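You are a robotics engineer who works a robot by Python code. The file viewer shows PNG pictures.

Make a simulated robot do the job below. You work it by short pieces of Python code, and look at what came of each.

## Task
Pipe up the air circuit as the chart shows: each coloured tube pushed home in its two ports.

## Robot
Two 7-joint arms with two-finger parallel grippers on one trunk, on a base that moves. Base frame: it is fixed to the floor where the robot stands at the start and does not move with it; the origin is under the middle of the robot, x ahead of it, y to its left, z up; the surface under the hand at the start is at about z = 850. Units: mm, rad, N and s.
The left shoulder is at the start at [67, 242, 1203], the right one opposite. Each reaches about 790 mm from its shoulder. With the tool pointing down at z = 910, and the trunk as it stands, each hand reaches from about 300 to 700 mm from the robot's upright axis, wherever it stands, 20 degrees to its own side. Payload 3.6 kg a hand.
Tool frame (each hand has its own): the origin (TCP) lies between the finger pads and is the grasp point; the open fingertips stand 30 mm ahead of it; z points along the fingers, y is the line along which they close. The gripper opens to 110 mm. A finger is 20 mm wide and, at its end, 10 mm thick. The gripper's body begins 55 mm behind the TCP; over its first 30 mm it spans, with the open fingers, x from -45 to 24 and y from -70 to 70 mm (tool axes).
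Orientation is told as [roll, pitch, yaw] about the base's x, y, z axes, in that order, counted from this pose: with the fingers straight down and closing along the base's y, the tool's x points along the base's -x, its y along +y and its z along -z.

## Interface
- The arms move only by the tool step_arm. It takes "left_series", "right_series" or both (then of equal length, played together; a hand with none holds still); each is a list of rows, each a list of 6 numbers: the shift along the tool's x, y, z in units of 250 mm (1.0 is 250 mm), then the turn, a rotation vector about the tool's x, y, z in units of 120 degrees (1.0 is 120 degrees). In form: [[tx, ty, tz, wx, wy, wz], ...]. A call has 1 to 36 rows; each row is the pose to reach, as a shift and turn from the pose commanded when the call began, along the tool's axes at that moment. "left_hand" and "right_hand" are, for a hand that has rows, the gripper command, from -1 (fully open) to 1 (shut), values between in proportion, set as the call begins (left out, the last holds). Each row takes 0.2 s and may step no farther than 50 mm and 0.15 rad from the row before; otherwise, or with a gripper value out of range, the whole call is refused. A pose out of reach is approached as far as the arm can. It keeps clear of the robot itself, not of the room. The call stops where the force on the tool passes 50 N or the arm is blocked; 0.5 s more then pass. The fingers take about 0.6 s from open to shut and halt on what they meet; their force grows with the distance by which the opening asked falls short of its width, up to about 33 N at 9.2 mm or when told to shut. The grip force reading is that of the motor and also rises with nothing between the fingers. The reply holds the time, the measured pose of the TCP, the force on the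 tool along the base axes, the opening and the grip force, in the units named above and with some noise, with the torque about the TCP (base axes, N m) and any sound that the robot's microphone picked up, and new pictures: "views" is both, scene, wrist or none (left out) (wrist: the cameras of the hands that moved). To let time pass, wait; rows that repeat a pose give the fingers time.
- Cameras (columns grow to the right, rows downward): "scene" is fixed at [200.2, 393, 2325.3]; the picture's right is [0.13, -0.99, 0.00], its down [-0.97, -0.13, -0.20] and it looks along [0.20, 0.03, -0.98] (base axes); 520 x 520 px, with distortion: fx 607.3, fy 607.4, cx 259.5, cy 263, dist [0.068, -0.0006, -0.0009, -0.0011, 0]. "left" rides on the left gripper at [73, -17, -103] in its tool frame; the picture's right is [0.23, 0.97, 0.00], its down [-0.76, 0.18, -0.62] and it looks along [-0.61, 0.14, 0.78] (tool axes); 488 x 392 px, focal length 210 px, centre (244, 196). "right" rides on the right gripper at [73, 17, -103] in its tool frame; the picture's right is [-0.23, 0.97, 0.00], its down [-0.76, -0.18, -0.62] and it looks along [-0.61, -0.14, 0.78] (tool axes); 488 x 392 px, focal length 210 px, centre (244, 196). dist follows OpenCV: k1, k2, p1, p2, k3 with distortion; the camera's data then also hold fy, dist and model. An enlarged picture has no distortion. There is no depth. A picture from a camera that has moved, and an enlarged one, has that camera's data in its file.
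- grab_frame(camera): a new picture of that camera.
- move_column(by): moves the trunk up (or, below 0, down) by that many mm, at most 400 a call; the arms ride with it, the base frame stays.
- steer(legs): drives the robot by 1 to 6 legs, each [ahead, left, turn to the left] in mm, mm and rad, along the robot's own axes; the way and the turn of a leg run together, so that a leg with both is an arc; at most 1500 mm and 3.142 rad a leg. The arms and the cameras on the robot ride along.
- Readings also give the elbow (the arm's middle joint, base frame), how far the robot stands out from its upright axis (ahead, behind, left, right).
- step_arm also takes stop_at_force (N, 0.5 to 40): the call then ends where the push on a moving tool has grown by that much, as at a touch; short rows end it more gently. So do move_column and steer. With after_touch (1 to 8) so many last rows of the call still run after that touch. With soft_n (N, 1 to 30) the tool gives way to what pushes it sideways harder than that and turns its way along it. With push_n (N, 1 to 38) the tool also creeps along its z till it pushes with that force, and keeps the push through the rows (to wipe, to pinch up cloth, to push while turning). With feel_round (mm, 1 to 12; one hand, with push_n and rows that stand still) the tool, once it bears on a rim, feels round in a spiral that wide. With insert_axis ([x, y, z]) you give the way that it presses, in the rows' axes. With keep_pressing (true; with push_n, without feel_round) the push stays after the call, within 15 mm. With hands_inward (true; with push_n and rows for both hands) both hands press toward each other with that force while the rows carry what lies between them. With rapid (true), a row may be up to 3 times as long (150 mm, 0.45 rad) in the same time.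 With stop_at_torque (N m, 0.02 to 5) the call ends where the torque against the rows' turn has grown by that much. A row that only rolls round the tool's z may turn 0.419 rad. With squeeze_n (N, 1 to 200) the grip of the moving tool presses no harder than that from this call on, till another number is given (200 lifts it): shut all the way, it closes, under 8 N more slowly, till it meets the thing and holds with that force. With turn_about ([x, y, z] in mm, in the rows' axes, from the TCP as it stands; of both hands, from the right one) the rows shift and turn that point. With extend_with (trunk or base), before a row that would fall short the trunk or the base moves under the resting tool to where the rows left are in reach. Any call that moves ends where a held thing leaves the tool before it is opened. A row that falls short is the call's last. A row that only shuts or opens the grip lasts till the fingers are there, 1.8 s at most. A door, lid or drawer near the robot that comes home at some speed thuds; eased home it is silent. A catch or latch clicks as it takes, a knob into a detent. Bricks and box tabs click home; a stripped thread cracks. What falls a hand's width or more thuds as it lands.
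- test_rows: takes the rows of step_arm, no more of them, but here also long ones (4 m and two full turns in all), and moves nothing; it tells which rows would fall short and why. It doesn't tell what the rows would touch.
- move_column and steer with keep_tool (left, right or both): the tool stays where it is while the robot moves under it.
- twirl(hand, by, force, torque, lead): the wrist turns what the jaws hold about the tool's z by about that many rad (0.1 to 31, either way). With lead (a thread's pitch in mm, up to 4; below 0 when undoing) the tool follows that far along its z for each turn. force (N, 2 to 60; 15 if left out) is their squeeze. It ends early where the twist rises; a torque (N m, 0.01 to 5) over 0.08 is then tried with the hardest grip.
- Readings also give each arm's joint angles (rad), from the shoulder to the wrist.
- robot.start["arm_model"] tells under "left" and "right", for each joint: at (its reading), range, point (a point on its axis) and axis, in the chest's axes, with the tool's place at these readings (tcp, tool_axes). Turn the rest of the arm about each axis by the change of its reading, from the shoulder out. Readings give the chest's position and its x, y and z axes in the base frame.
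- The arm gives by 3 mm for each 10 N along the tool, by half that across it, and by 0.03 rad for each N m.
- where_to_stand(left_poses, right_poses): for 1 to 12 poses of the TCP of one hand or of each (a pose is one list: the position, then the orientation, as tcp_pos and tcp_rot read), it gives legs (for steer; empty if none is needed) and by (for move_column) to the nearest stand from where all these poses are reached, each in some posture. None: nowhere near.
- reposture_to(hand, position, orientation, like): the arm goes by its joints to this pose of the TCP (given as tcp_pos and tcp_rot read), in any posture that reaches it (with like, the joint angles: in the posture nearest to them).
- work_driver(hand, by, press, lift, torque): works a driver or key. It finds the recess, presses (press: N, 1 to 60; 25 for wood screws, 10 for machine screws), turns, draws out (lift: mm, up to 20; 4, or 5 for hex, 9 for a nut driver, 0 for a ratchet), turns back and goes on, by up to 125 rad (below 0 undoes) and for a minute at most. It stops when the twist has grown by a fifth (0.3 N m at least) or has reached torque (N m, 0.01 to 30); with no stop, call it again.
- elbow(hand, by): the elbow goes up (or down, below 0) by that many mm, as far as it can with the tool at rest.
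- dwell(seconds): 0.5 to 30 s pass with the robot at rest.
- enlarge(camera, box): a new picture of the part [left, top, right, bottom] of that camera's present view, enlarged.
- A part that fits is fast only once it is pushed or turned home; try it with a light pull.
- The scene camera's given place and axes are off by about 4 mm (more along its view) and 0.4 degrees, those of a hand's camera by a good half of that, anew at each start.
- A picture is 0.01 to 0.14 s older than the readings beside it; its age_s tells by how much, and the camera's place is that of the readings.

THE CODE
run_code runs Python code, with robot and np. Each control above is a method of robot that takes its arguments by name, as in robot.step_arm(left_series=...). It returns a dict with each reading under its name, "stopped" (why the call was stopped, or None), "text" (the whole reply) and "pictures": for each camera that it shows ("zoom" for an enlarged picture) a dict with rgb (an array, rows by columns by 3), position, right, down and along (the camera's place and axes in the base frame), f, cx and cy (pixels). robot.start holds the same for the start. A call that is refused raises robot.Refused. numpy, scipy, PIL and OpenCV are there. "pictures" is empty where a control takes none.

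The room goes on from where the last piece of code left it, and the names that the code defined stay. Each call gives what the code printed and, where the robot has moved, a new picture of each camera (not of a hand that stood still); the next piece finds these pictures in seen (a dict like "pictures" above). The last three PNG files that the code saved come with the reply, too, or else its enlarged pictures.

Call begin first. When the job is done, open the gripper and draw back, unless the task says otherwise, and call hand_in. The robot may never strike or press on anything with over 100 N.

Request:
begin()

```text
The code runs in /workdir/runs/start0.
time_s: 0.0
left_tcp_pos: [353.0, 366.3, 1144.4]
left_tcp_rot: [0.0, 0.001, 0.002]
left_wrist_force: [-0.9, 0.3, -0.1]
left_torque: [0.01, -0.02, 0.06]
left_width: 110.2
left_grasp_force: 0.1
left_joint angles: [1.813, 1.381, -1.218, 2.149, 2.861, -2.527, 1.833]
left_elbow: [151.2, 541.1, 1223.3]
right_tcp_pos: [348.2, 17.0, 1178.0]
right_tcp_rot: [0.001, -0.001, 0.001]
right_wrist_force: [-0.2, 0.6, -0.5]
right_torque: [0.01, -0.03, 0.04]
right_width: 110.2
right_grasp_force: 0.0
right_joint angles: [2.358, 0.185, -1.698, 1.817, 2.728, -1.724, 2.072]
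right_elbow: [316.8, -267.9, 1386.0]
trunk travel left (down, up): [-319.0, 444.0]
robot x, y, heading: [-4.9, 0.6, -0.001]
stands out: [407.0, 270.0, 612.0, 325.0]
chest position: [47.4, 0.7, 1206.9]
chest axes: [[0.9913, 0.0, -0.1317], [0.0, 1.0, -0.0002], [0.1317, 0.0002, 0.9913]]
at 0 s; pictures: scene, right, left
```

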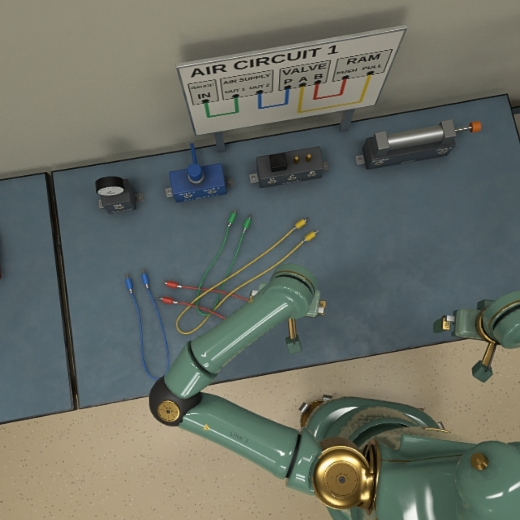

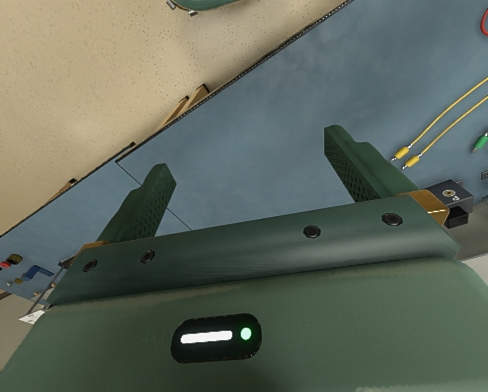

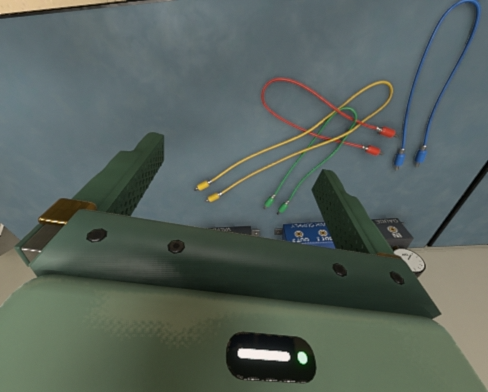

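```python
from PIL import Image
import cv2
print(robot.start.keys())
print(robot.start['arm_model'])
def save(p,name):
    Image.fromarray(p['rgb']).save(name)
r=robot.enlarge(camera='scene',box=[170,15,420,145]); save(r['pictures']['zoom'],'a.png')
print({k:v for k,v in r['pictures']['zoom'].items() if k!='rgb'})
r=robot.enlarge(camera='scene',box=[85,130,345,240]); save(r['pictures']['zoom'],'b.png')
r=robot.enlarge(camera='scene',box=[110,195,330,395]); save(r['pictures']['zoom'],'c.png')
```

```text
dict_keys(['stopped', 'text', 'time_s', 'left_tcp_pos', 'left_tcp_rot', 'left_wrist_force', 'left_torque', 'left_width', 'left_grasp_force', 'left_joint angles', 'left_elbow', 'right_tcp_pos', 'right_tcp_rot', 'right_wrist_force', 'right_torque', 'right_width', 'right_grasp_force', 'right_joint angles', 'right_elbow', 'trunk travel left (down, up)', 'robot x, y, heading', 'stands out', 'chest position', 'chest axes', 'pictures', 'arm_model'])
{'left': {'at': [1.81322, 1.37968, -1.21754, 2.1478, 2.8599, -2.52706, 1.83172], 'range': [[-1.15192, 2.96706], [-0.40143, 2.56563], [-2.56563, 2.56563], [0.03491, 2.51327], [-2.86234, 2.86234], [-2.86234, 2.86234], [-3.00197, 3.00197]], 'point': [[19.4, 173.4, 0.2], [19.4, 241.5, 0.3], [36.7, 333.4, 4.5], [100.6, 542.6, 30.8], [171.4, 500.6, 81.5], [284.8, 366.5, 168.1], [292.0, 366.5, 113.6]], 'axis': [[0.0, -1.0, -0.0002], [-0.2406, -0.0002, 0.9706], [-0.1843, -0.9818, -0.0459], [0.5553, -0.0655, -0.829], [-0.5791, 0.685, -0.4421], [-0.8952, 0.2225, 0.3861], [-0.1313, -0.0003, 0.9914]], 'slides': [False, False, False, False, False, False, False], 'tcp': [309.7, 366.6, -20.2], 'tool_axes': [[-0.9914, -0.001, -0.1313], [-0.001, 1.0, 0.0002], [0.1313, 0.0003, -0.9914]]}, 'right': {'at': [2.35829, 0.1857, -1.69821, 1.81689, 2.72795,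 -1.72404, 2.0724], 'range': [[-1.15192, 2.96706], [-0.40143, 2.56563], [-2.56563, 2.56563], [0.03491, 2.51327], [-2.86234, 2.86234], [-2.86234, 2.86234], [-3.00197, 3.00197]], 'point': [[19.4, -173.9, 0.2], [19.4, -241.9, 0.2], [84.3, -259.2, 65.4], [242.1, -271.1, 218.7], [267.3, -178.2, 226.7], [275.9, 15.8, 201.1], [283.2, 15.8, 146.6]], 'axis': [[0.0, -1.0, -0.0002], [0.7089, 0.0002, -0.7053], [0.6932, -0.1847, 0.6967], [-0.6866, 0.1247, 0.7162], [0.0437, 0.9905, -0.1305], [0.8189, 0.4168, -0.3946], [0.1329, 0.0005, -0.9911]], 'slides': [False, False, False, False, False, False, False], 'tcp': [301.1, 15.9, 12.8], 'tool_axes': [[-0.9911, -0.0002, -0.1329], [-0.0003, 1.0, 0.0005], [0.1329, 0.0005, -0.9911]]}}
{'position': array([ 200.2,  393. , 2325.3]), 'right': array([ 0.1289, -0.9917,  0.    ]), 'down': array([-0.9715, -0.1263, -0.2006]), 'along': array([ 0.1989,  0.0259, -0.9797]), 'f': 1270.7, 'cx': 186.2, 'cy': 544.8, 'age_s': 0.084}
at 0 s; pictures: a.png, b.png, c.png
```

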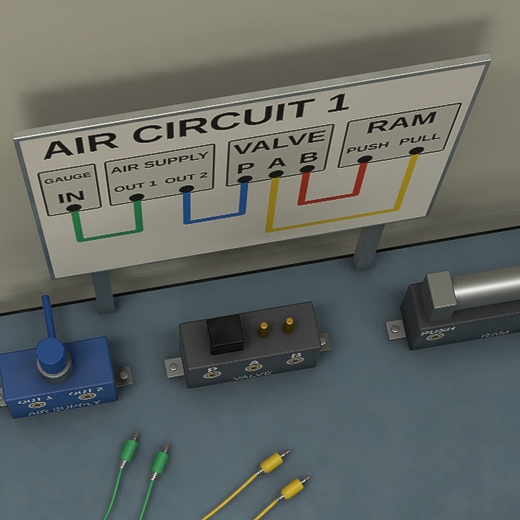

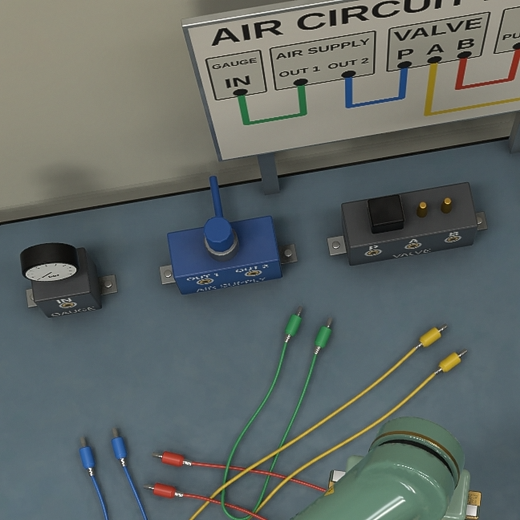

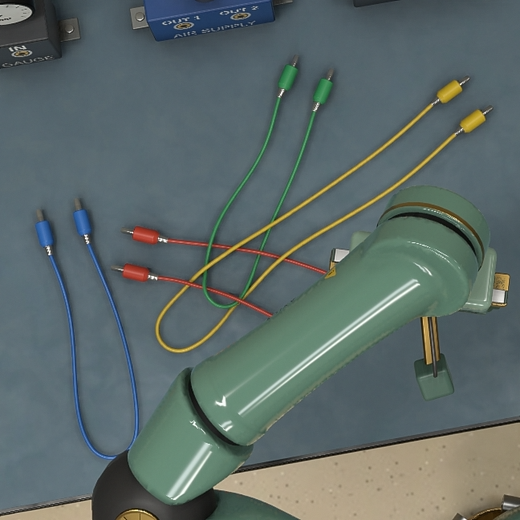

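```python
r=robot.enlarge(camera='scene',box=[155,135,245,225]); save(r['pictures']['zoom'],'a.png')
r=robot.enlarge(camera='scene',box=[345,90,495,200]); save(r['pictures']['zoom'],'b.png')
r=robot.enlarge(camera='left',box=[180,60,430,260]); save(r['pictures']['zoom'],'c.png')
```

```text
at 0 s; pictures: a.png, b.png, c.png
```

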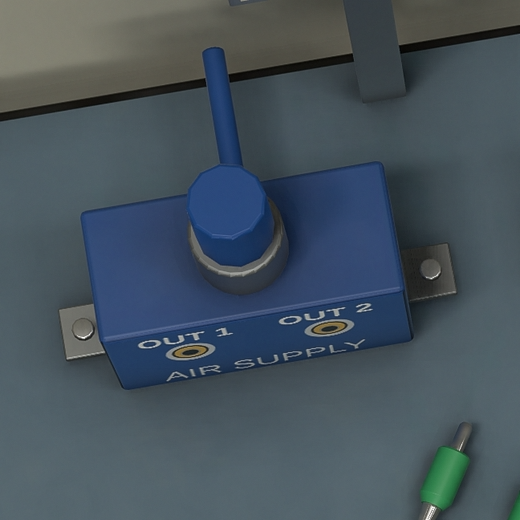

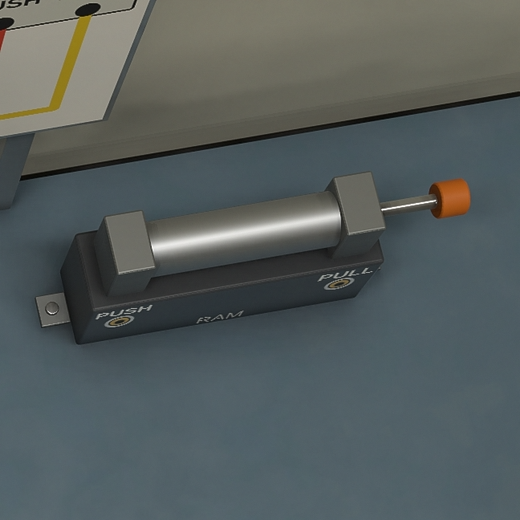

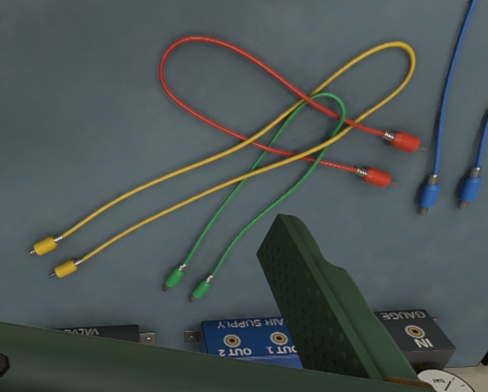

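```python
from scipy.spatial.transform import Rotation as Rot
np.set_printoptions(precision=2,suppress=True,linewidth=150)
def ray(p,u,v):
    if 'dist' in p and p['dist'] is not None:
        K=np.array([[p['f'],0,p['cx']],[0,p.get('fy',p['f']),p['cy']],[0,0,1]])
        x,y=cv2.undistortPoints(np.array([[[u,v]]],float),K,np.array(p['dist'],float))[0,0]
    else:
        x,y=(u-p['cx'])/p['f'],(v-p['cy'])/p['f']
    d=np.array(p['along'])+x*np.array(p['right'])+y*np.array(p['down'])
    return np.array(p['position'],float),d/np.linalg.norm(d)
def onz(p,u,v,z):
    o,d=ray(p,u,v); return o+d*(z-o[2])/d[2]
def tri(*rays):
    A=np.zeros((3,3));b=np.zeros(3)
    for o,d in rays:
        M=np.eye(3)-np.outer(d,d);A+=M;b+=M@o
    X=np.linalg.solve(A,b)
    return X,np.array([np.linalg.norm(np.cross(X-o,d)) for o,d in rays])
def proj(p,X):
    q=np.array(X)-p['position']; z=q@p['along']
    return np.array([p['cx']+p['f']*(q@p['right'])/z,p['cy']+p['f']*(q@p['down'])/z])
def zoom(cam,box,name=None):
    p=robot.enlarge(camera=cam,box=[float(b) for b in box])['pictures']['zoom']
    if name: save(p,name)
    return p
S=robot.start['pictures']['scene'];L=robot.start['pictures']['left']
print({k:v for k,v in S.items() if k!='rgb'})
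zl=r['pictures']['zoom']
zs=zoom('scene',[110,195,330,395]); za=zoom('scene',[155,135,245,225]); zr=zoom('scene',[345,90,495,200]); zb=zoom('scene',[85,130,345,240])
for n,a,b in [('y1',(450,91),(44,246)),('y2',(473,121),(65,269)),('g1',(288,77),(174,279)),('g2',(323,91),(200,290)),('r1',(145,236),(376,177)),('r2',(136,272),(405,141)),('b1',(45,234),(469,189)),('b2',(83,222),(429,195))]:
    print(n,tri(ray(zs,*a),ray(zl,*b)),onz(zs,*a,857))
print('out1',tri(ray(za,190,352),ray(zl,279,338)))
print('out2',tri(ray(za,329,328),ray(zl,232,340)))
print('in',tri(ray(zb,67,305),ray(zl,414,331)))
for n,p,uv in [('P',zb,(373,253)),('A',zb,(412,246)),('B',zb,(452,239)),('PUSH',zr,(119,321)),('PULL',zr,(340,284))]:
    print(n,onz(p,*uv,885))
```

```text
{'position': array([ 200.2,  393. , 2325.3]), 'right': array([ 0.13, -0.99,  0.  ]), 'down': array([-0.97, -0.13, -0.2 ]), 'along': array([ 0.2 ,  0.03, -0.98]), 'f': 607.3, 'cx': 259.5, 'cy': 263.0, 'fy': 607.4, 'dist': array([ 0.07, -0.  , -0.  , -0.  ,  0.  ]), 'model': 'radial', 'age_s': 0.084}
y1 (array([632.83, 328.55, 776.72]), array([11.77, 11.77])) [611.22 343.02 857.  ]
y2 (array([569.55, 334.25, 897.12]), array([16.88, 16.88])) [581.96 315.31 857.  ]
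g1 (array([623.31, 511.29, 803.12]), array([8.74, 8.74])) [604.36 514.55 857.  ]
g2 (array([570.59, 488.28, 902.16]), array([18.63, 18.63])) [593.96 475.84 857.  ]
r1 (array([409.03, 637.79, 866.32]), array([6.5, 6.5])) [416.69 637.57 857.  ]
r2 (array([369.6 , 639.62, 870.66]), array([7.25, 7.25])) [378.46 640.84 857.  ]
b1 (array([398.32, 739.03, 867.  ]), array([5.78, 5.78])) [405.44 740.37 857.  ]
b2 (array([414.63, 702.96, 867.29]), array([6.88, 6.88])) [422.92 703.53 857.  ]
out1 (array([631.56, 632.66, 887.25]), array([7.05, 7.05]))
out2 (array([651.62, 576.28, 883.97]), array([6.93, 6.93]))
in (array([578.57, 793.17, 889.98]), array([6.61, 6.61]))
P [700.68 427.27 885.  ]
A [715.95 380.45 885.  ]
B [731.42 332.27 885.  ]
PUSH [783.57 168.51 885.  ]
PULL [831.92  13.9  885.  ]
at 0 s; pictures: 009_zoom.png, 010_zoom.png, 011_zoom.png
```

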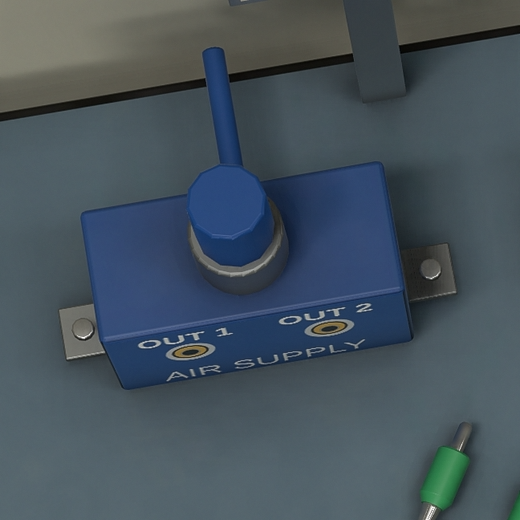

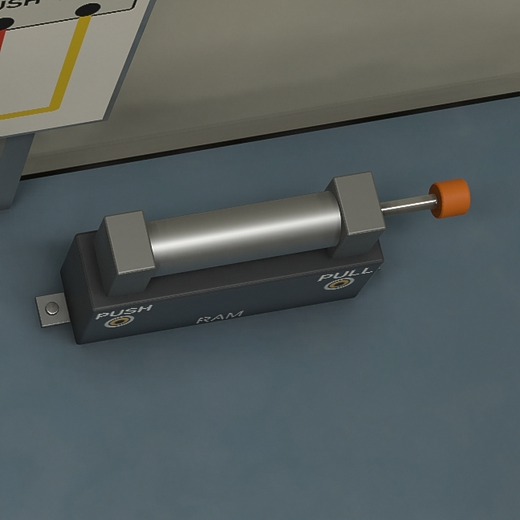

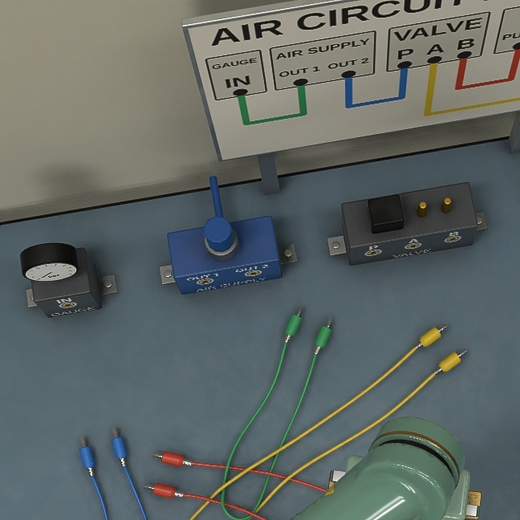

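```python
for uv in [(78,408),(160,392),(440,345),(515,331),(52,172),(505,95)]:
    print(uv,onz(S,*uv,850))
R0=np.diag([-1.,1,-1])
def RM(rpy): return Rot.from_euler('xyz',rpy).as_matrix()@R0
def RPY(R): return Rot.from_matrix(R@R0).as_euler('xyz')
last=robot.start
def pose(h='left',r=None):
    r=r or last
    return np.array(r[h+'_tcp_pos'],float),RM(r[h+'_tcp_rot'])
for i in range(3):
    r=robot.dwell(seconds=0.5); print(r['left_tcp_pos'],r['left_tcp_rot'],r['left_wrist_force'],r['robot x, y, heading'])
print(r['text'])
last=r
zoom('scene',[280,330,520,520],'a.png');
zoom('right',[0,0,400,260],'b.png');
```

```text
(78, 408) [101.13 808.58 850.  ]
(160, 392) [160.5  625.13 850.  ]
(440, 345) [356.37 -23.35 850.  ]
(515, 331) [ 413.49 -197.14  850.  ]
(52, 172) [664.97 982.93 850.  ]
(505, 95) [1020.98 -140.89  850.  ]
[353.0, 366.3, 1144.4] [0.0, 0.002, 0.002] [0.1, -0.9, 0.3] [-4.9, 0.6, -0.001]
[353.0, 366.3, 1144.4] [0.0, 0.001, 0.002] [-0.3, -0.8, 0.5] [-4.9, 0.6, -0.001]
[353.0, 366.3, 1144.4] [0.0, 0.001, 0.002] [0.4, 0.1, -0.3] [-4.9, 0.6, -0.001]
time_s: 1.5
left_tcp_pos: [353.0, 366.3, 1144.4]
left_tcp_rot: [0.0, 0.001, 0.002]
left_wrist_force: [0.4, 0.1, -0.3]
left_mean force: [0.06, 0.17, -0.1]
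left_torque: [0.05, 0.04, 0.0]
left_width: 110.2
left_grasp_force: 0.0
left_joint angles: [1.813, 1.381, -1.218, 2.149, 2.861, -2.527, 1.833]
left_elbow: [153.8, 545.7, 1223.6]
right_tcp_pos: [348.2, 17.0, 1178.0]
right_tcp_rot: [0.001, -0.001, 0.001]
right_wrist_force: [0.0, -0.1, 0.4]
right_mean force: [0.2, 0.04, -0.05]
right_torque: [0.02, -0.02, 0.0]
right_width: 110.2
right_grasp_force: 0.0
right_joint angles: [2.358, 0.185, -1.698, 1.817, 2.728, -1.724, 2.072]
right_elbow: [316.8, -267.9, 1386.0]
trunk travel left (down, up): [-319.0, 444.0]
robot x, y, heading: [-4.9, 0.6, -0.001]
stands out: [407.0, 270.0, 612.0, 325.0]
chest position: [47.4, 0.7, 1206.9]
chest axes: [[0.9913, 0.0, -0.1317], [0.0, 1.0, -0.0002], [0.1317, 0.0002, 0.9913]]
at 2 s; pictures: scene, a.png, b.png
```

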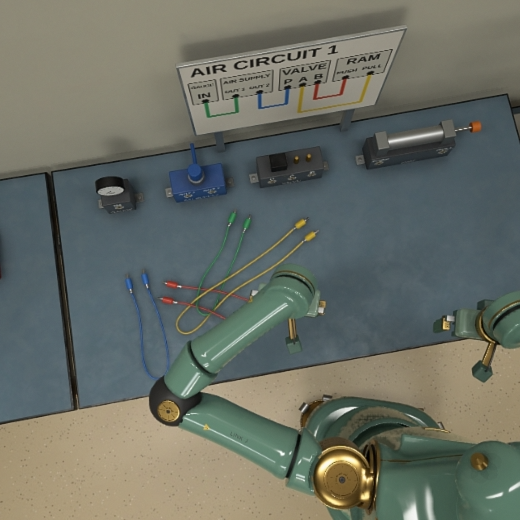

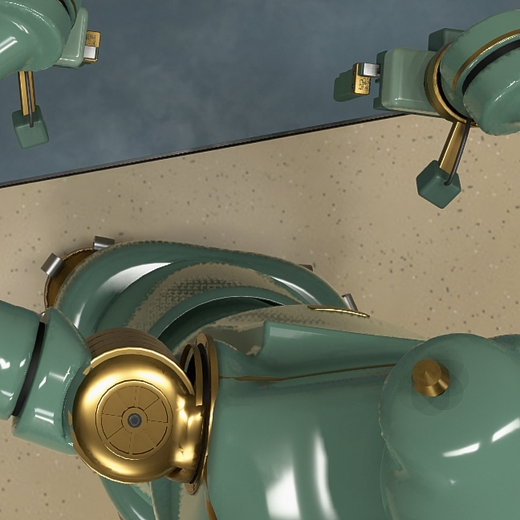

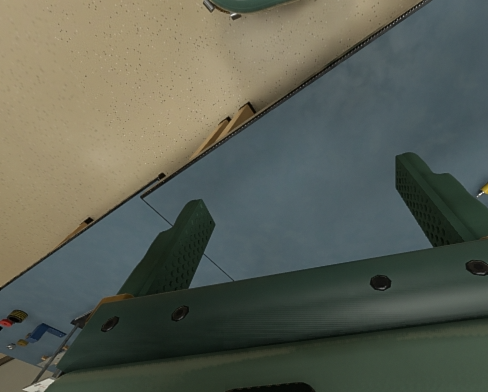

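```python
YAW=np.radians(17.6)
def setframe(y):
    global YAW,U,V
    YAW=y;U=np.array([np.cos(y),np.sin(y),0]);V=np.array([-np.sin(y),np.cos(y),0])
setframe(YAW);Z=np.array([0,0,1.])
def B(u,v,z): return u*U+v*V+z*Z
def uvz(X): return np.array([X@U,X@V,X[2]])
def Rt(yaw,tilt): return RM([0,-np.radians(tilt),yaw])
def rows_to(P,R,h='left',step=40,astep=0.12,n=None,start=None):
    p0,r0=start or pose(h)
    d=r0.T@(np.array(P)-p0); w=Rot.from_matrix(r0.T@R).as_rotvec()
    n=n or max(1,int(np.ceil(max(np.linalg.norm(d)/step,np.linalg.norm(w)/astep))))
    return [list(map(float,np.r_[d*k/n/250,w*k/n/np.radians(120)])) for k in range(1,n+1)]
def rep(r,h='left'):
    print(h,'uvz',uvz(np.array(r[h+'_tcp_pos'])),'rot',np.degrees(r[h+'_tcp_rot']),'F',r[h+'_wrist_force'],r.get(h+'_mean force',''),'w',r[h+'_width'],r[h+'_grasp_force'],'stop',r['stopped'])
KNOWN=('time_s','left_','right_','trunk travel','robot x','stands out','chest ')
def extra(r):
    t=[l for l in r['text'].split('\n') if not l.startswith(KNOWN)]
    if t: print('  >>',t)
def go(P,R=None,h='left',step=40,astep=0.12,hold=0,grip=None,quiet=False,**kw):
    global last
    if R is None: R=pose(h)[1]
    rows=rows_to(P,R,h,step,astep); rows+= [rows[-1]]*hold
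    a={h+'_series':rows}
    if grip is not None: a[h+'_hand']=grip
    last=robot.step_arm(**a,**kw)
    if not quiet: rep(last,h)
    extra(last)
    return last
def test(P,R,h='left'):
    r=robot.test_rows(**{h+'_series':rows_to(P,R,h)}); print(r['text']); return r
def PL(P,R): return list(map(float,np.r_[P,RPY(R)]))
print(Rt(0,20)[:,2])
for n,ps in [('A',[PL(B(765,140,905),Rt(YAW,20))]),('PULL',[PL(B(765,-244,905),Rt(YAW,20))]),('IN',[PL(B(765,575,905),Rt(YAW,20))]),('y',[PL([611,343,880],Rt(-0.84,20)),PL(B(765,140,905),Rt(YAW,20))])]:
    print(n,robot.where_to_stand(left_poses=ps)['text'])
zoom('left',[255,70,375,170],'a.png');
```

```text
[ 0.34  0.   -0.94]
A legs: [[75.0, 0.0, 0.0]]
by: -100.0
PULL legs: [[150.0, -75.0, 0.0], [0.0, 0.0, -0.262]]
by: -100.0
IN legs: [[150.0, 150.0, 0.0]]
by: 0.0
y legs: [[75.0, 0.0, 0.0]]
by: -100.0
at 2 s; pictures: scene, a.png
```

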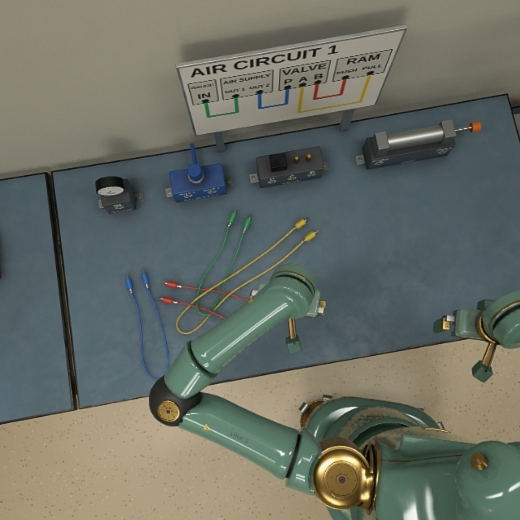

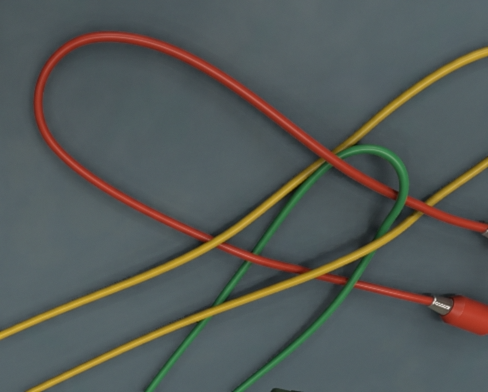

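```python
test([300,-300,1180],RM([0,0,0]),'right')
go([300,-300,1180],RM([0,0,0]),'right')
def drive(u,v,yaw=None,**kw):
    global last
    x,y,h=last['robot x, y, heading']
    yaw=YAW if yaw is None else yaw
    d=B(u,v,0)[:2]-[x,y]
    c,s=np.cos(h),np.sin(h)
    legs=[]
    if np.linalg.norm(d)>5: legs.append([float(c*d[0]+s*d[1]),float(-s*d[0]+c*d[1]),0.0])
    if abs(yaw-h)>0.02: legs.append([0.0,0.0,float(yaw-h)])
    if not legs: return
    last=robot.steer(legs=legs,**kw)
    x,y,h=last['robot x, y, heading']
    print('robot',uvz(np.array([x,y,0])),np.degrees(h),last['stands out'],last['stopped']); extra(last)
drive(30,-40)
rep(last)
```

```text
right hand would fall short: row 9 (row 9: joint 1, 5 at its end (1 is at the shoulder); short by 8.0 mm and 0.0 rad; another posture of the arm reaches the last pose; with extend_with the robot looks for a place from which the rows are in reach)
right uvz [ 199.31 -369.15 1179.4 ] rot [ 0.11 -0.06  0.06] F [-0.3, -0.3, -1.0]  w 110.2 0.0 stop None
  >> ['right hand out of reach, approached as far as the arm can: row 9 (row 9: joint 1, 5 at its end (1 is at the shoulder); short by 9.0 mm and 0.0 rad)', "right joints allow a turn about the tool's z of: [1.222, -4.712]"]
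robot [ 34.52 -42.63   0.  ] 17.876283208081684 [407.0, 313.0, 611.0, 594.0] None
left uvz [ 386.7   324.78 1144.  ] rot [-0.06  0.06 17.82] F [0.1, 0.0, 0.6]  w 110.2 0.1 stop None
at 6 s; pictures: scene, right, left
```

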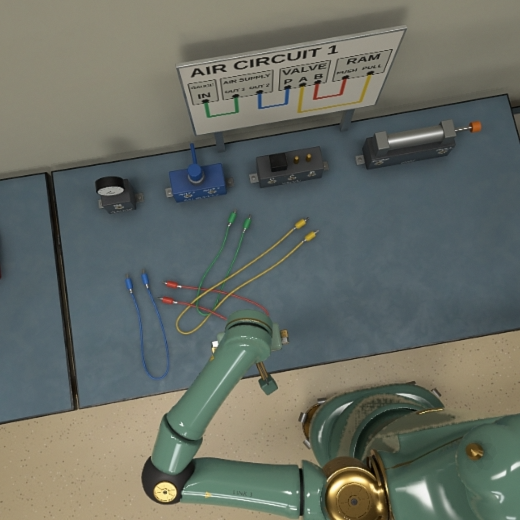

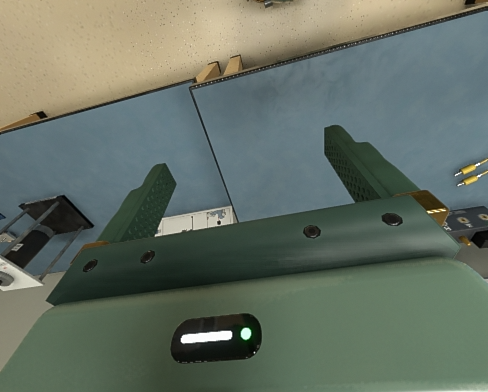

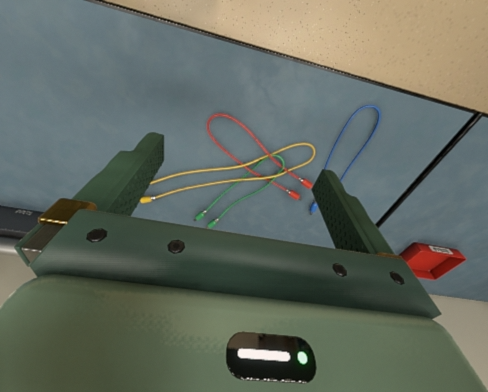

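```python
from scipy.optimize import least_squares
AM=robot.start['arm_model']
def fk(q,h='left',full=False):
    m=AM[h];R=np.eye(3);t=np.zeros(3);pts=[]
    for i in range(7):
        a=np.array(m['axis'][i]);a=a/np.linalg.norm(a);p=np.array(m['point'][i])
        pts.append(R@p+t)
        Ri=Rot.from_rotvec(a*(q[i]-m['at'][i])).as_matrix()
        t=t+R@(p-Ri@p);R=R@Ri
    P=R@np.array(m['tcp'])+t;RR=R@np.array(m['tool_axes']).T
    return (P,RR,np.array(pts)) if full else (P,RR)
def chest(r=None):
    r=r or last
    return np.array(r['chest position']),np.array(r['chest axes']).T
c,C=chest();P,RR=fk(last['left_joint angles']);print(c+C@P,last['left_tcp_pos'],RPY(C@RR),last['left_tcp_rot'])
def ik(P,R,q0,h='left',ch=None,wm=0.3):
    c,C=ch or chest();Pl=C.T@(np.array(P)-c);Rl=C.T@R
    lo,hi=np.array(AM[h]['range']).T
    def f(q):
        p,r=fk(q,h)
        return np.r_[p-Pl,200*Rot.from_matrix(r.T@Rl).as_rotvec(),wm*((q-(lo+hi)/2)/((hi-lo)/2))**3]
    s=least_squares(f,np.clip(q0,lo+1e-3,hi-1e-3),bounds=(lo,hi),max_nfev=60)
    return s.x,np.linalg.norm(s.fun[:6]),min((s.x-lo).min(),(hi-s.x).min())
rng=np.random.default_rng(0)
lo,hi=np.array(AM['left']['range']).T
c,C=chest()
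for nm,P,R in [('pre',B(600,200,1000),Rt(YAW,25)),('y',B(680,130,900),Rt(-0.84,20)),('r',B(560,480,900),Rt(1.55,20))]:
    print(nm)
    for k in range(10):
        q,e,m=ik(P,R,rng.uniform(lo,hi) if k else last['left_joint angles'])
        if e<3 or k==0: print(q,round(e,1),round(m,2),uvz(c+C@fk(q,full=True)[2][3]))
```

```text
[ 268.68  426.23 1145.06] [270.4, 426.5, 1144.0] [ 0.   -0.    0.31] [-0.001, 0.001, 0.311]
pre
[ 1.44  0.83 -1.31  1.79  1.57 -1.68  1.45] 0.0 0.72 [ 323.98  411.95 1149.55]
[-0.94  2.47  0.77  1.79 -1.96  0.95 -2.24] 0.0 0.09 [ 335.5   377.35 1307.61]
[ 1.91  0.81 -1.95  1.79 -2.23  1.28 -2.42] 0.0 0.59 [ 330.61  408.04 1240.65]
[ 1.81  0.84 -1.81  1.79 -2.31  1.37 -2.48] 0.0 0.53 [ 329.12  412.36 1220.18]
[ 1.99  0.79 -2.05  1.79 -2.17  1.21 -2.37] 0.0 0.51 [ 331.75  403.3  1256.24]
y
[ 1.34  0.38 -1.21  0.89  1.84 -1.49 -0.31] 0.0 0.78 [ 383.45  290.7  1104.64]
[ 1.11  0.18 -0.48  0.89  1.37 -1.86 -0.29] 0.0 0.59 [ 370.4   243.78 1050.23]
[ 1.34  0.38 -1.22  0.89  1.84 -1.48 -0.31] 0.0 0.78 [ 383.7   291.08 1105.71]
[ 1.77 -0.34  2.33  0.89 -1.39 -1.28 -1.36] 0.0 0.06 [ 402.41  116.03 1203.1 ]
[ 1.08  0.12 -0.32  0.89  1.25 -1.93 -0.32] 0.0 0.52 [ 368.62  228.54 1043.52]
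[ 1.16  0.27 -0.72  0.89  1.53 -1.75 -0.28] 0.0 0.67 [ 374.01  264.15 1064.71]
r
[ 1.17  1.06 -1.17  1.34  1.51 -1.7   2.05] 0.0 0.95 [ 255.97  459.04 1122.91]
[ 1.5   1.09 -1.68  1.34  1.61 -1.5   2.05] 0.0 0.89 [ 266.3   462.1  1164.88]
[0.89 0.06 0.69 1.34 1.86 2.03 2.91] 0.0 0.09 [329.71 237.98 992.77]
[ 2.02  0.13  2.56  1.34  0.42  0.5  -2.78] 0.0 0.0 [ 399.69  257.23 1274.3 ]
[ 0.96  0.99 -0.83  1.34  1.42 -1.85  2.04] 0.0 0.97 [ 251.53  449.33 1090.05]
[ 1.69 -0.14  1.98  1.34  1.2   0.96  2.96] 0.0 0.05 [ 412.83  182.25 1188.19]
[ 1.69 -0.15  1.97  1.34  1.21  0.97  2.95] 0.0 0.05 [ 412.69  181.46 1186.31]
[ 0.87  0.94 -0.65  1.34  1.36 -1.93  2.02] 0.0 0.93 [ 250.58  440.32 1070.77]
at 6 s; pictures: none, as the robot has not moved
```

```python
test(B(620,190,990),Rt(YAW,25))
go(B(620,190,990),Rt(YAW,25),hold=1)
print(last['left_joint angles'],last['chest position'],last['stands out'])
```

```text
every row is in reach
left uvz [617.45 189.99 989.9 ] rot [  0.11 -25.04  17.65] F [0.2, -0.1, 0.1]  w 110.2 0.1 stop None
  >> ["left joints allow a turn about the tool's z of: [4.363, -1.571]"]
[1.257, 0.726, -1.077, 1.71, 1.504, -1.819, 1.414] [90.7, -15.6, 1204.3] [605.0, 313.0, 506.0, 594.0]
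at 8 s; pictures: scene, left
```

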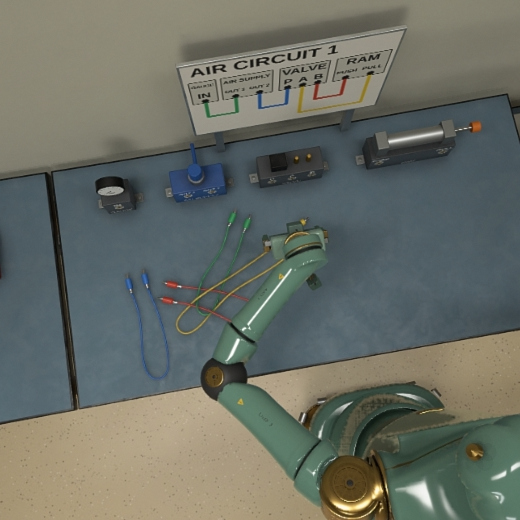

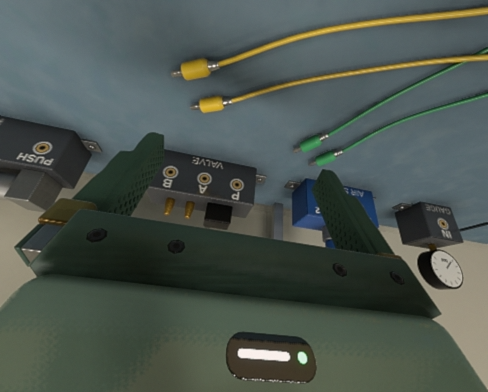

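```python
v1=zoom('left',[150,140,260,228],'a.png')
v1p=zoom('left',[155,40,265,128],'b.png')
v1g=zoom('left',[280,110,480,270],'c.png')
print({k:v for k,v in v1.items() if k!='rgb'}); print(repr(v1['along'].tolist()),v1['position'].tolist())
pose1=pose()
V1=seen['left']
```

```text
{'position': array([ 429.9,  317.9, 1050.5]), 'right': array([-0.49,  0.86, -0.09]), 'down': array([0.35, 0.3 , 0.89]), 'along': array([ 0.8 ,  0.4 , -0.45]), 'f': 932.3, 'cx': 417.0, 'cy': 249.2, 'age_s': 0.054}
[0.7955, 0.4048, -0.4509] [429.9, 317.9, 1050.5]
at 8 s; pictures: a.png, b.png, c.png
```

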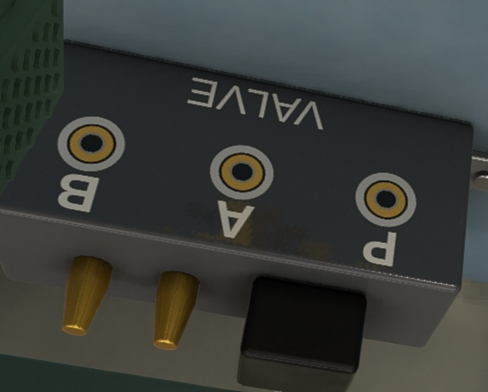

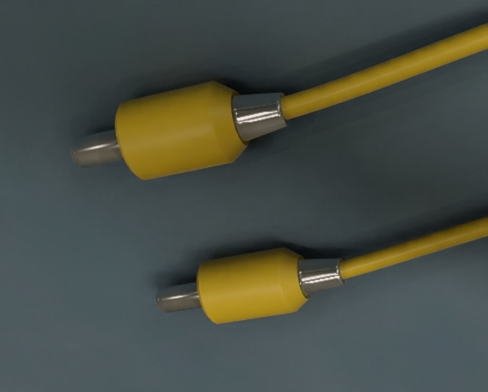

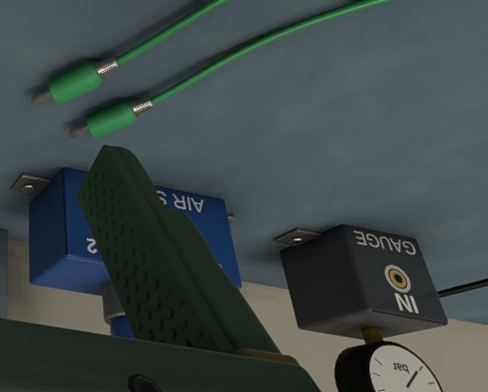

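```python
def rings(p):
    im=p['rgb'].astype(int)
    m=((im[...,0]-im[...,2]>35)&(im[...,0]>80)&(im[...,0]>=im[...,1])).astype(np.uint8)
    m=cv2.morphologyEx(m,cv2.MORPH_CLOSE,np.ones((2,2),np.uint8),anchor=(0,0)) if False else m
    cs,hi_=cv2.findContours(m,cv2.RETR_CCOMP,cv2.CHAIN_APPROX_NONE)
    out=[]
    for i,c in enumerate(cs):
        if hi_[0][i][3]!=-1 or hi_[0][i][2]==-1 or len(c)<30: continue
        (x,y),(a,b),an=cv2.fitEllipse(c)
        A=cv2.contourArea(c)
        kids=[cv2.contourArea(cs[j]) for j in range(len(cs)) if hi_[0][j][3]==i]
        if abs(A/(np.pi*a*b/4)-1)<0.06 and 0.12<max(kids)/A<0.6 and min(a,b)/max(a,b)>0.3: out.append((x,y,a,b))
    return out
print(rings(v1),rings(v1g))
PORT={'IN':B(790,575,888),'O1':B(792,410,888),'O2':B(792,350,888),'P':B(797,192,888),'A':B(797,142,888),'B':B(797,92,888),'PUSH':B(797,-80,888),'PULL':B(797,-240,888)}
OBS=[]
def zoomat(X,half=45,name=None,cam='left'):
    p=robot.grab_frame(camera=cam)['pictures'][cam]
    u,v=proj(p,X); hw,hh=half,half*392/488
    u=np.clip(u,hw,488-hw);v=np.clip(v,hh,392-hh)
    return zoom(cam,[u-hw,v-hh,u+hw,v+hh],name)
def record(p,tol=22,ps=None):
    for x,y,a,b in rings(p):
        o,d=ray(p,x,y)
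        n=min(PORT,key=lambda k:np.linalg.norm(np.cross(PORT[k]-o,d)))
        e=np.linalg.norm(np.cross(PORT[n]-o,d))
        if e<tol:
            OBS.append((n,o,d,ps or pose())); print(n,'miss',round(e,1),'dia',round(max(a,b)/p['f']*((PORT[n]-o)@p['along']),1),end=' | ')
    print()
record(v1);record(v1g)
record(zoomat(PORT['PUSH'],45,'a.png'))
for P,R in [(B(680,120,960),Rt(YAW,25)),(B(660,60,950),Rt(YAW+0.35,20)),(B(670,210,960),Rt(YAW-0.45,20))]:
    test(P,R);go(P,R,hold=2)
    record(zoomat(PORT['A'],70,'b.png'))
```

```text
[(385.44537353515625, 199.37252807617188, 33.04087829589844, 38.25022888183594), (241.58680725097656, 172.0157012939453, 34.04524230957031, 39.86982727050781), (91.0698013305664, 143.4572296142578, 34.385066986083984, 42.527008056640625)] [(397.4879455566406, 278.3911437988281, 12.2493257522583, 20.157005310058594)]
P miss 15.8 dia 13.6 | A miss 14.3 dia 13.9 | B miss 12.6 dia 14.5 | 
IN miss 10.4 dia 15.0 | 
PUSH miss 8.2 dia 17.3 | 
every row is in reach
left uvz [679.82 120.69 960.4 ] rot [  0.11 -25.04  17.65] F [-0.2, 0.3, -0.5] [0.58, -0.32, -0.02] w 110.2 0.0 stop None
  >> ["left joints allow a turn about the tool's z of: [4.189, -1.745]"]
P miss 17.2 dia 14.1 | A miss 16.2 dia 13.9 | B miss 14.5 dia 13.9 | 
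every row is in reach
left uvz [661.6   59.96 950.5 ] rot [  0.06 -20.    37.41] F [-0.5, -0.9, -0.1] [0.06, -0.01, -0.22] w 110.2 0.1 stop None
  >> ["left joints allow a turn about the tool's z of: [4.712, -1.222]"]
P miss 16.8 dia 13.8 | A miss 16.9 dia 13.6 | B miss 16.6 dia 13.4 | 
every row is in reach
left uvz [669.79 209.8  957.3 ] rot [ -0.29 -20.4   -8.14] F [1.0, -0.4, 0.8] [0.24, -0.43, -0.1] w 110.2 0.0 stop None
  >> ["left joints allow a turn about the tool's z of: [3.491, -2.443]"]
B miss 8.5 dia 14.1 | A miss 10.6 dia 13.9 | P miss 12.8 dia 14.0 |
at 14 s; pictures: scene, left, a.png, b.png
```

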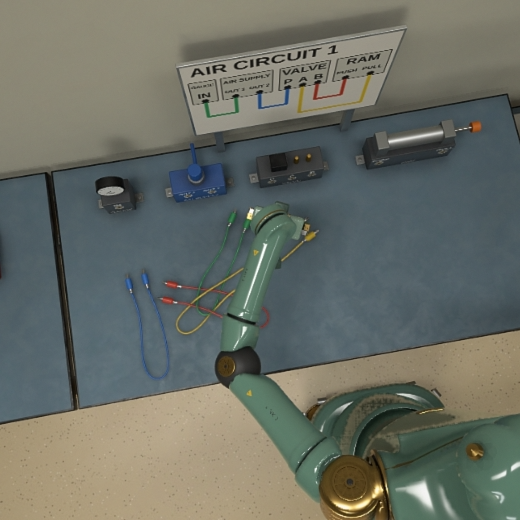

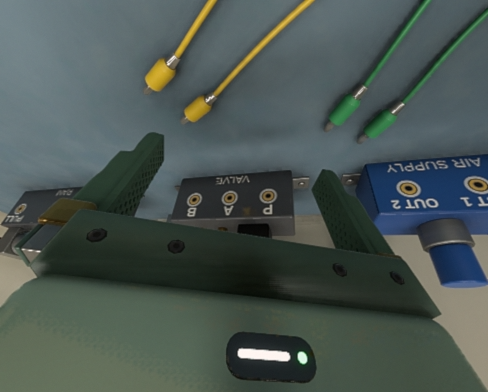

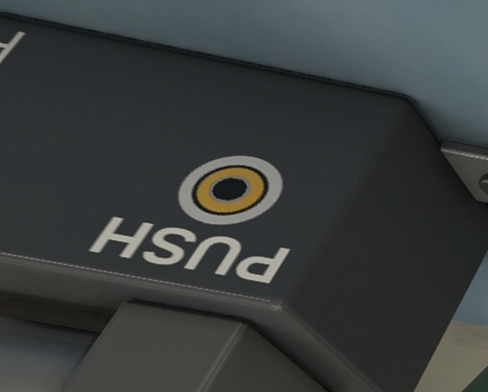

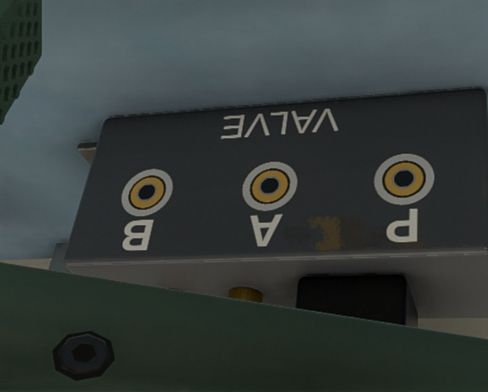

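```python
record(zoomat(PORT['O2'],70))
for n in PORT:
    o=[(a,b) for k,a,b,_ in OBS if k==n]
    if len(o)>1:
        X,e=tri(*o);print(n,uvz(X),e);PORT[n]=X
v2p=zoom('left',[125,45,235,133],'a.png')
v2g=zoom('left',[310,70,420,158],'b.png')
pose2=pose()
```

```text
O2 miss 7.4 dia 17.0 | 
P [787.24 206.06 890.26] [0.79 0.59 0.59 0.49]
A [787.17 156.01 890.29] [0.78 0.42 0.56 0.4 ]
B [787.14 105.98 890.29] [0.76 0.28 0.55 0.3 ]
at 14 s; pictures: a.png, b.png
```

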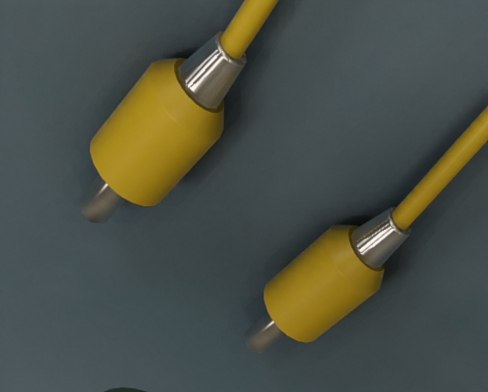

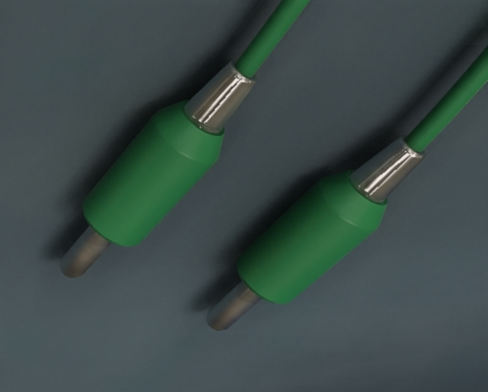

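```python
for n,a,b in [('y2tip',(74,157),(93,214)),('y2rear',(284,107),(234,49)),('y1tip',(159,300),(254,345)),('y1rear',(341,270),(402,221))]:
    X,e=tri(ray(v1p,*a),ray(v2p,*b));print(n,uvz(X),e)
for n,a,b in [('g2tip',(32,102),(69,272)),('g2rear',(117,64),(243,72)),('g1tip',(70,134),(213,325)),('g1rear',(152,102),(413,149))]:
    X,e=tri(ray(v1g,*a),ray(v2g,*b));print(n,uvz(X),e)
```

```text
y2tip [653.69 112.11 857.08] [0.21 0.21]
y2rear [630.93 156.68 856.24] [0.68 0.68]
y1tip [689.14 130.19 856.93] [0.72 0.72]
y1rear [666.72 174.74 856.37] [0.52 0.52]
g2tip [723.95 271.25 856.58] [0.36 0.36]
g2rear [678.46 296.01 861.27] [0.4 0.4]
g1tip [743.78 304.6  857.71] [0.73 0.73]
g1rear [701.64 331.06 858.3 ] [0.82 0.82]
at 14 s; pictures: none, as the robot has not moved
```

```python
def along_axis(p,uv,T,a):
    o,d=ray(p,*uv); M=np.c_[a,-d]; s=np.linalg.lstsq(M,o-T,rcond=None)[0]; return s[0],np.linalg.norm(T+s[0]*a-o-s[1]*d)
T=B(653.7,112.1,857);a=B(630.9,156.7,857)-T;a/=np.linalg.norm(a)
for uv in [(127,141),(231,119),(240,117),(130,102),(150,179)]: print(uv,along_axis(v1p,uv,T,a))
def gcmd(w): return float(1-2*w/110)
TILT=20
yawy=np.arctan2(-a[1],-a[0]);print(np.degrees(yawy))
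Rg=Rt(yawy,TILT)
def tcp_for(tip,R): return np.array(tip)-30*R[:,2]
test(tcp_for(B(590,110,900),Rg),Rg)
go(tcp_for(B(590,110,900),Rg),Rg,grip=gcmd(32),hold=1)
go(tcp_for(B(590,110,866),Rg),Rg,hold=2)
go(tcp_for(B(590,110,846),Rg),Rg,step=1.0,stop_at_force=3)
p,R=pose();print('tip centre',uvz(p+30*R[:,2]))
```

```text
(127, 141) (np.float64(13.864507216945643), np.float64(0.8860469427607093))
(231, 119) (np.float64(38.74286815820859), np.float64(0.7047532721835008))
(240, 117) (np.float64(40.82478978066032), np.float64(0.7063463350549445))
(130, 102) (np.float64(17.27981216402399), np.float64(7.638385564400751))
(150, 179) (np.float64(16.77289187968953), np.float64(7.009872244127378))
-45.32339295633483
every row is in reach
left uvz [583.69 117.62 929.9 ] rot [  0.23 -19.54 -45.44] F [0.0, 0.7, -0.2]  w 32.4 0.0 stop None
  >> ["left joints allow a turn about the tool's z of: [3.142, -2.793]"]
left uvz [588.22 121.   894.1 ] rot [ -0.4  -20.17 -45.15] F [-0.6, -0.5, -0.3] [0.34, 0.21, -0.4] w 32.4 0.1 stop None
  >> ["left joints allow a turn about the tool's z of: [3.142, -2.793]"]
left uvz [585.06 120.96 881.  ] rot [ -0.06 -20.11 -45.38] F [-1.1, 0.0, 0.9]  w 32.3 0.1 stop stopped in row 16 (left hand): the force on the tool changed by as much as was asked; the commanded pose now lies on the row's line, as far along as the tool got
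  >> ["left joints allow a turn about the tool's z of: [2.967, -2.793]", "stopped in row 16 (left hand): the force on the tool changed by as much as was asked; the commanded pose now lies on the row's line, as far along as the tool got"]
tip centre [589.72 111.75 852.83]
at 20 s; pictures: scene, left
```

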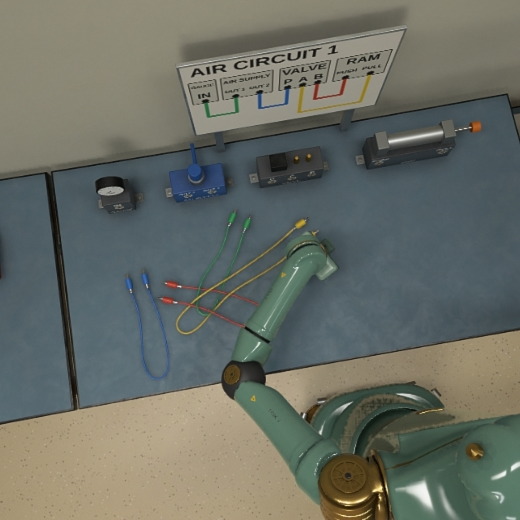

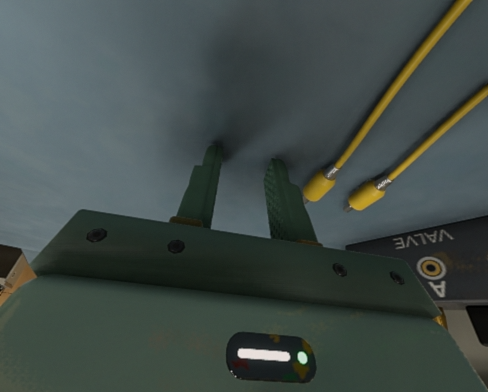

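```python
KNOWN=KNOWN+('left joints allow','right joints allow')
def fine(P,R,n=3,tol=0.6,**kw):
    go(P,R,hold=1,quiet=True,**kw)
    for i in range(n):
        if last['stopped']: break
        p,r_=pose()
        if np.linalg.norm(p-P)<tol and np.linalg.norm(Rot.from_matrix(r_.T@R).as_rotvec())<0.005: break
        go(P,R,hold=1,quiet=True)
    rep(last); print('   err',uvz(pose()[0]-P))
def up(dz,**kw):
    p,R=pose(); return go(p+dz*Z,R,**kw)
GS=27.0; GZ=854.5
def grasp_pose(T,Rr):
    a=T-Rr;a[2]=0;a/=np.linalg.norm(a)
    yaw=np.arctan2(a[1],a[0]);R=Rt(yaw,TILT)
    tip=(T+Rr)/2+a*(25-GS);tip[2]=GZ
    return tcp_for(tip,R),R
def draw(p,pts,name):
    im=p['rgb'].copy()
    for X in pts:
        u,v=proj(p,X); cv2.drawMarker(im,(int(round(u)),int(round(v))),(255,0,255),cv2.MARKER_CROSS,9,1)
    Image.fromarray(im).save(name)
T1,R1=B(689.1,130.2,857.3),B(666.7,174.7,857.3)
Pg,Rg=grasp_pose(T1,R1)
up(40)
fine(Pg+25*Z,Rg)
p,R=pose()
z=zoomat((T1+R1)/2+10*Z,70)
w=last['left_width']/2
draw(z,[T1,R1]+[p+R@np.array([x,y,30]) for x in(-10,10) for y in(-w,w)],'a.png')
```

```text
left uvz [584.46 118.73 923.1 ] rot [ -0.06 -20.11 -45.38] F [0.0, 0.7, -0.1]  w 32.5 0.0 stop None
left uvz [672.17 163.4  907.2 ] rot [  0.   -19.71 -45.49] F [0.4, -0.7, -0.2]  w 32.5 0.1 stop None
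   err [-0.21  0.   -0.49]
at 25 s; pictures: scene, left, a.png
```

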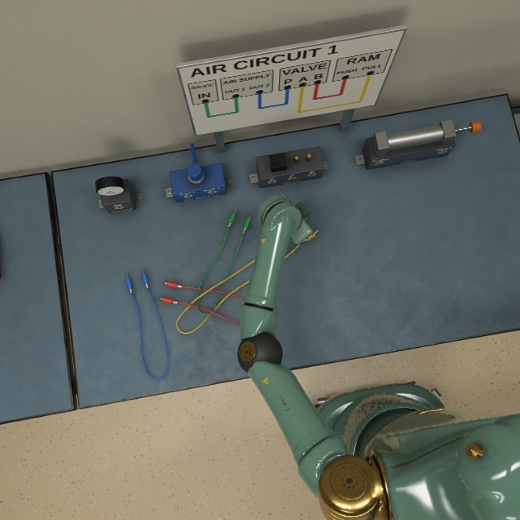

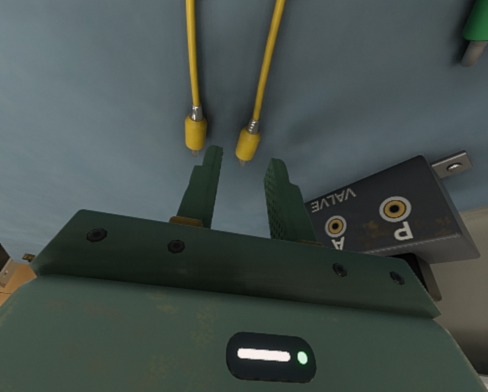

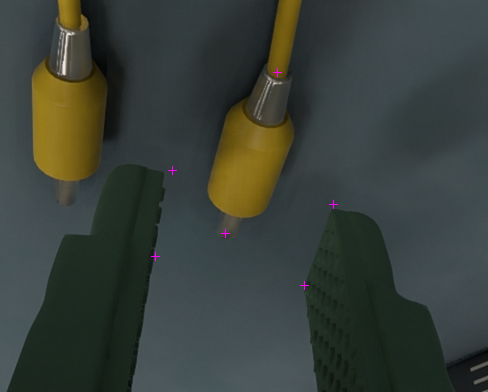

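```python
go(Pg,Rg,step=5,hold=1,stop_at_force=6)
print('err',uvz(pose()[0]-Pg))
def grip(w,n=4,**kw):
    global last
    last=robot.step_arm(left_series=[[0.0]*6]*n,left_hand=1.0 if w<=0 else gcmd(w),**kw); rep(last); extra(last)
zoomat((T1+R1)/2+5*Z,50,'a.png')
grip(0,5)
gp=pose()
zoomat((T1+R1)/2+5*Z,50,'b.png')
up(33,hold=1)
p,R=pose()
HT=gp[1].T@(T1-gp[0]);HR=gp[1].T@(R1-gp[0]);print(HT,HR)
z=zoomat(p+R@((HT+HR)/2),50)
draw(z,[p+R@HT,p+R@HR],'c.png')
```

```text
left uvz [672.74 163.86 883.5 ] rot [  0.   -20.34 -45.95] F [0.1, 0.4, 0.6]  w 32.5 0.1 stop None
err [0.35 0.45 0.81]
left uvz [670.74 161.87 883.  ] rot [  0.   -20.34 -45.95] F [0.1, -0.1, 0.0] [-0.02, -0.12, -0.12] w 13.7 32.6 stop None
left uvz [671.98 163.46 916.1 ] rot [ -0.11 -20.34 -45.95] F [-0.2, 1.2, -0.8]  w 13.7 33.2 stop None
[-25.32   2.33  36.79] [21.4   2.1  19.48]
at 28 s; pictures: scene, left, a.png, b.png, c.png
```

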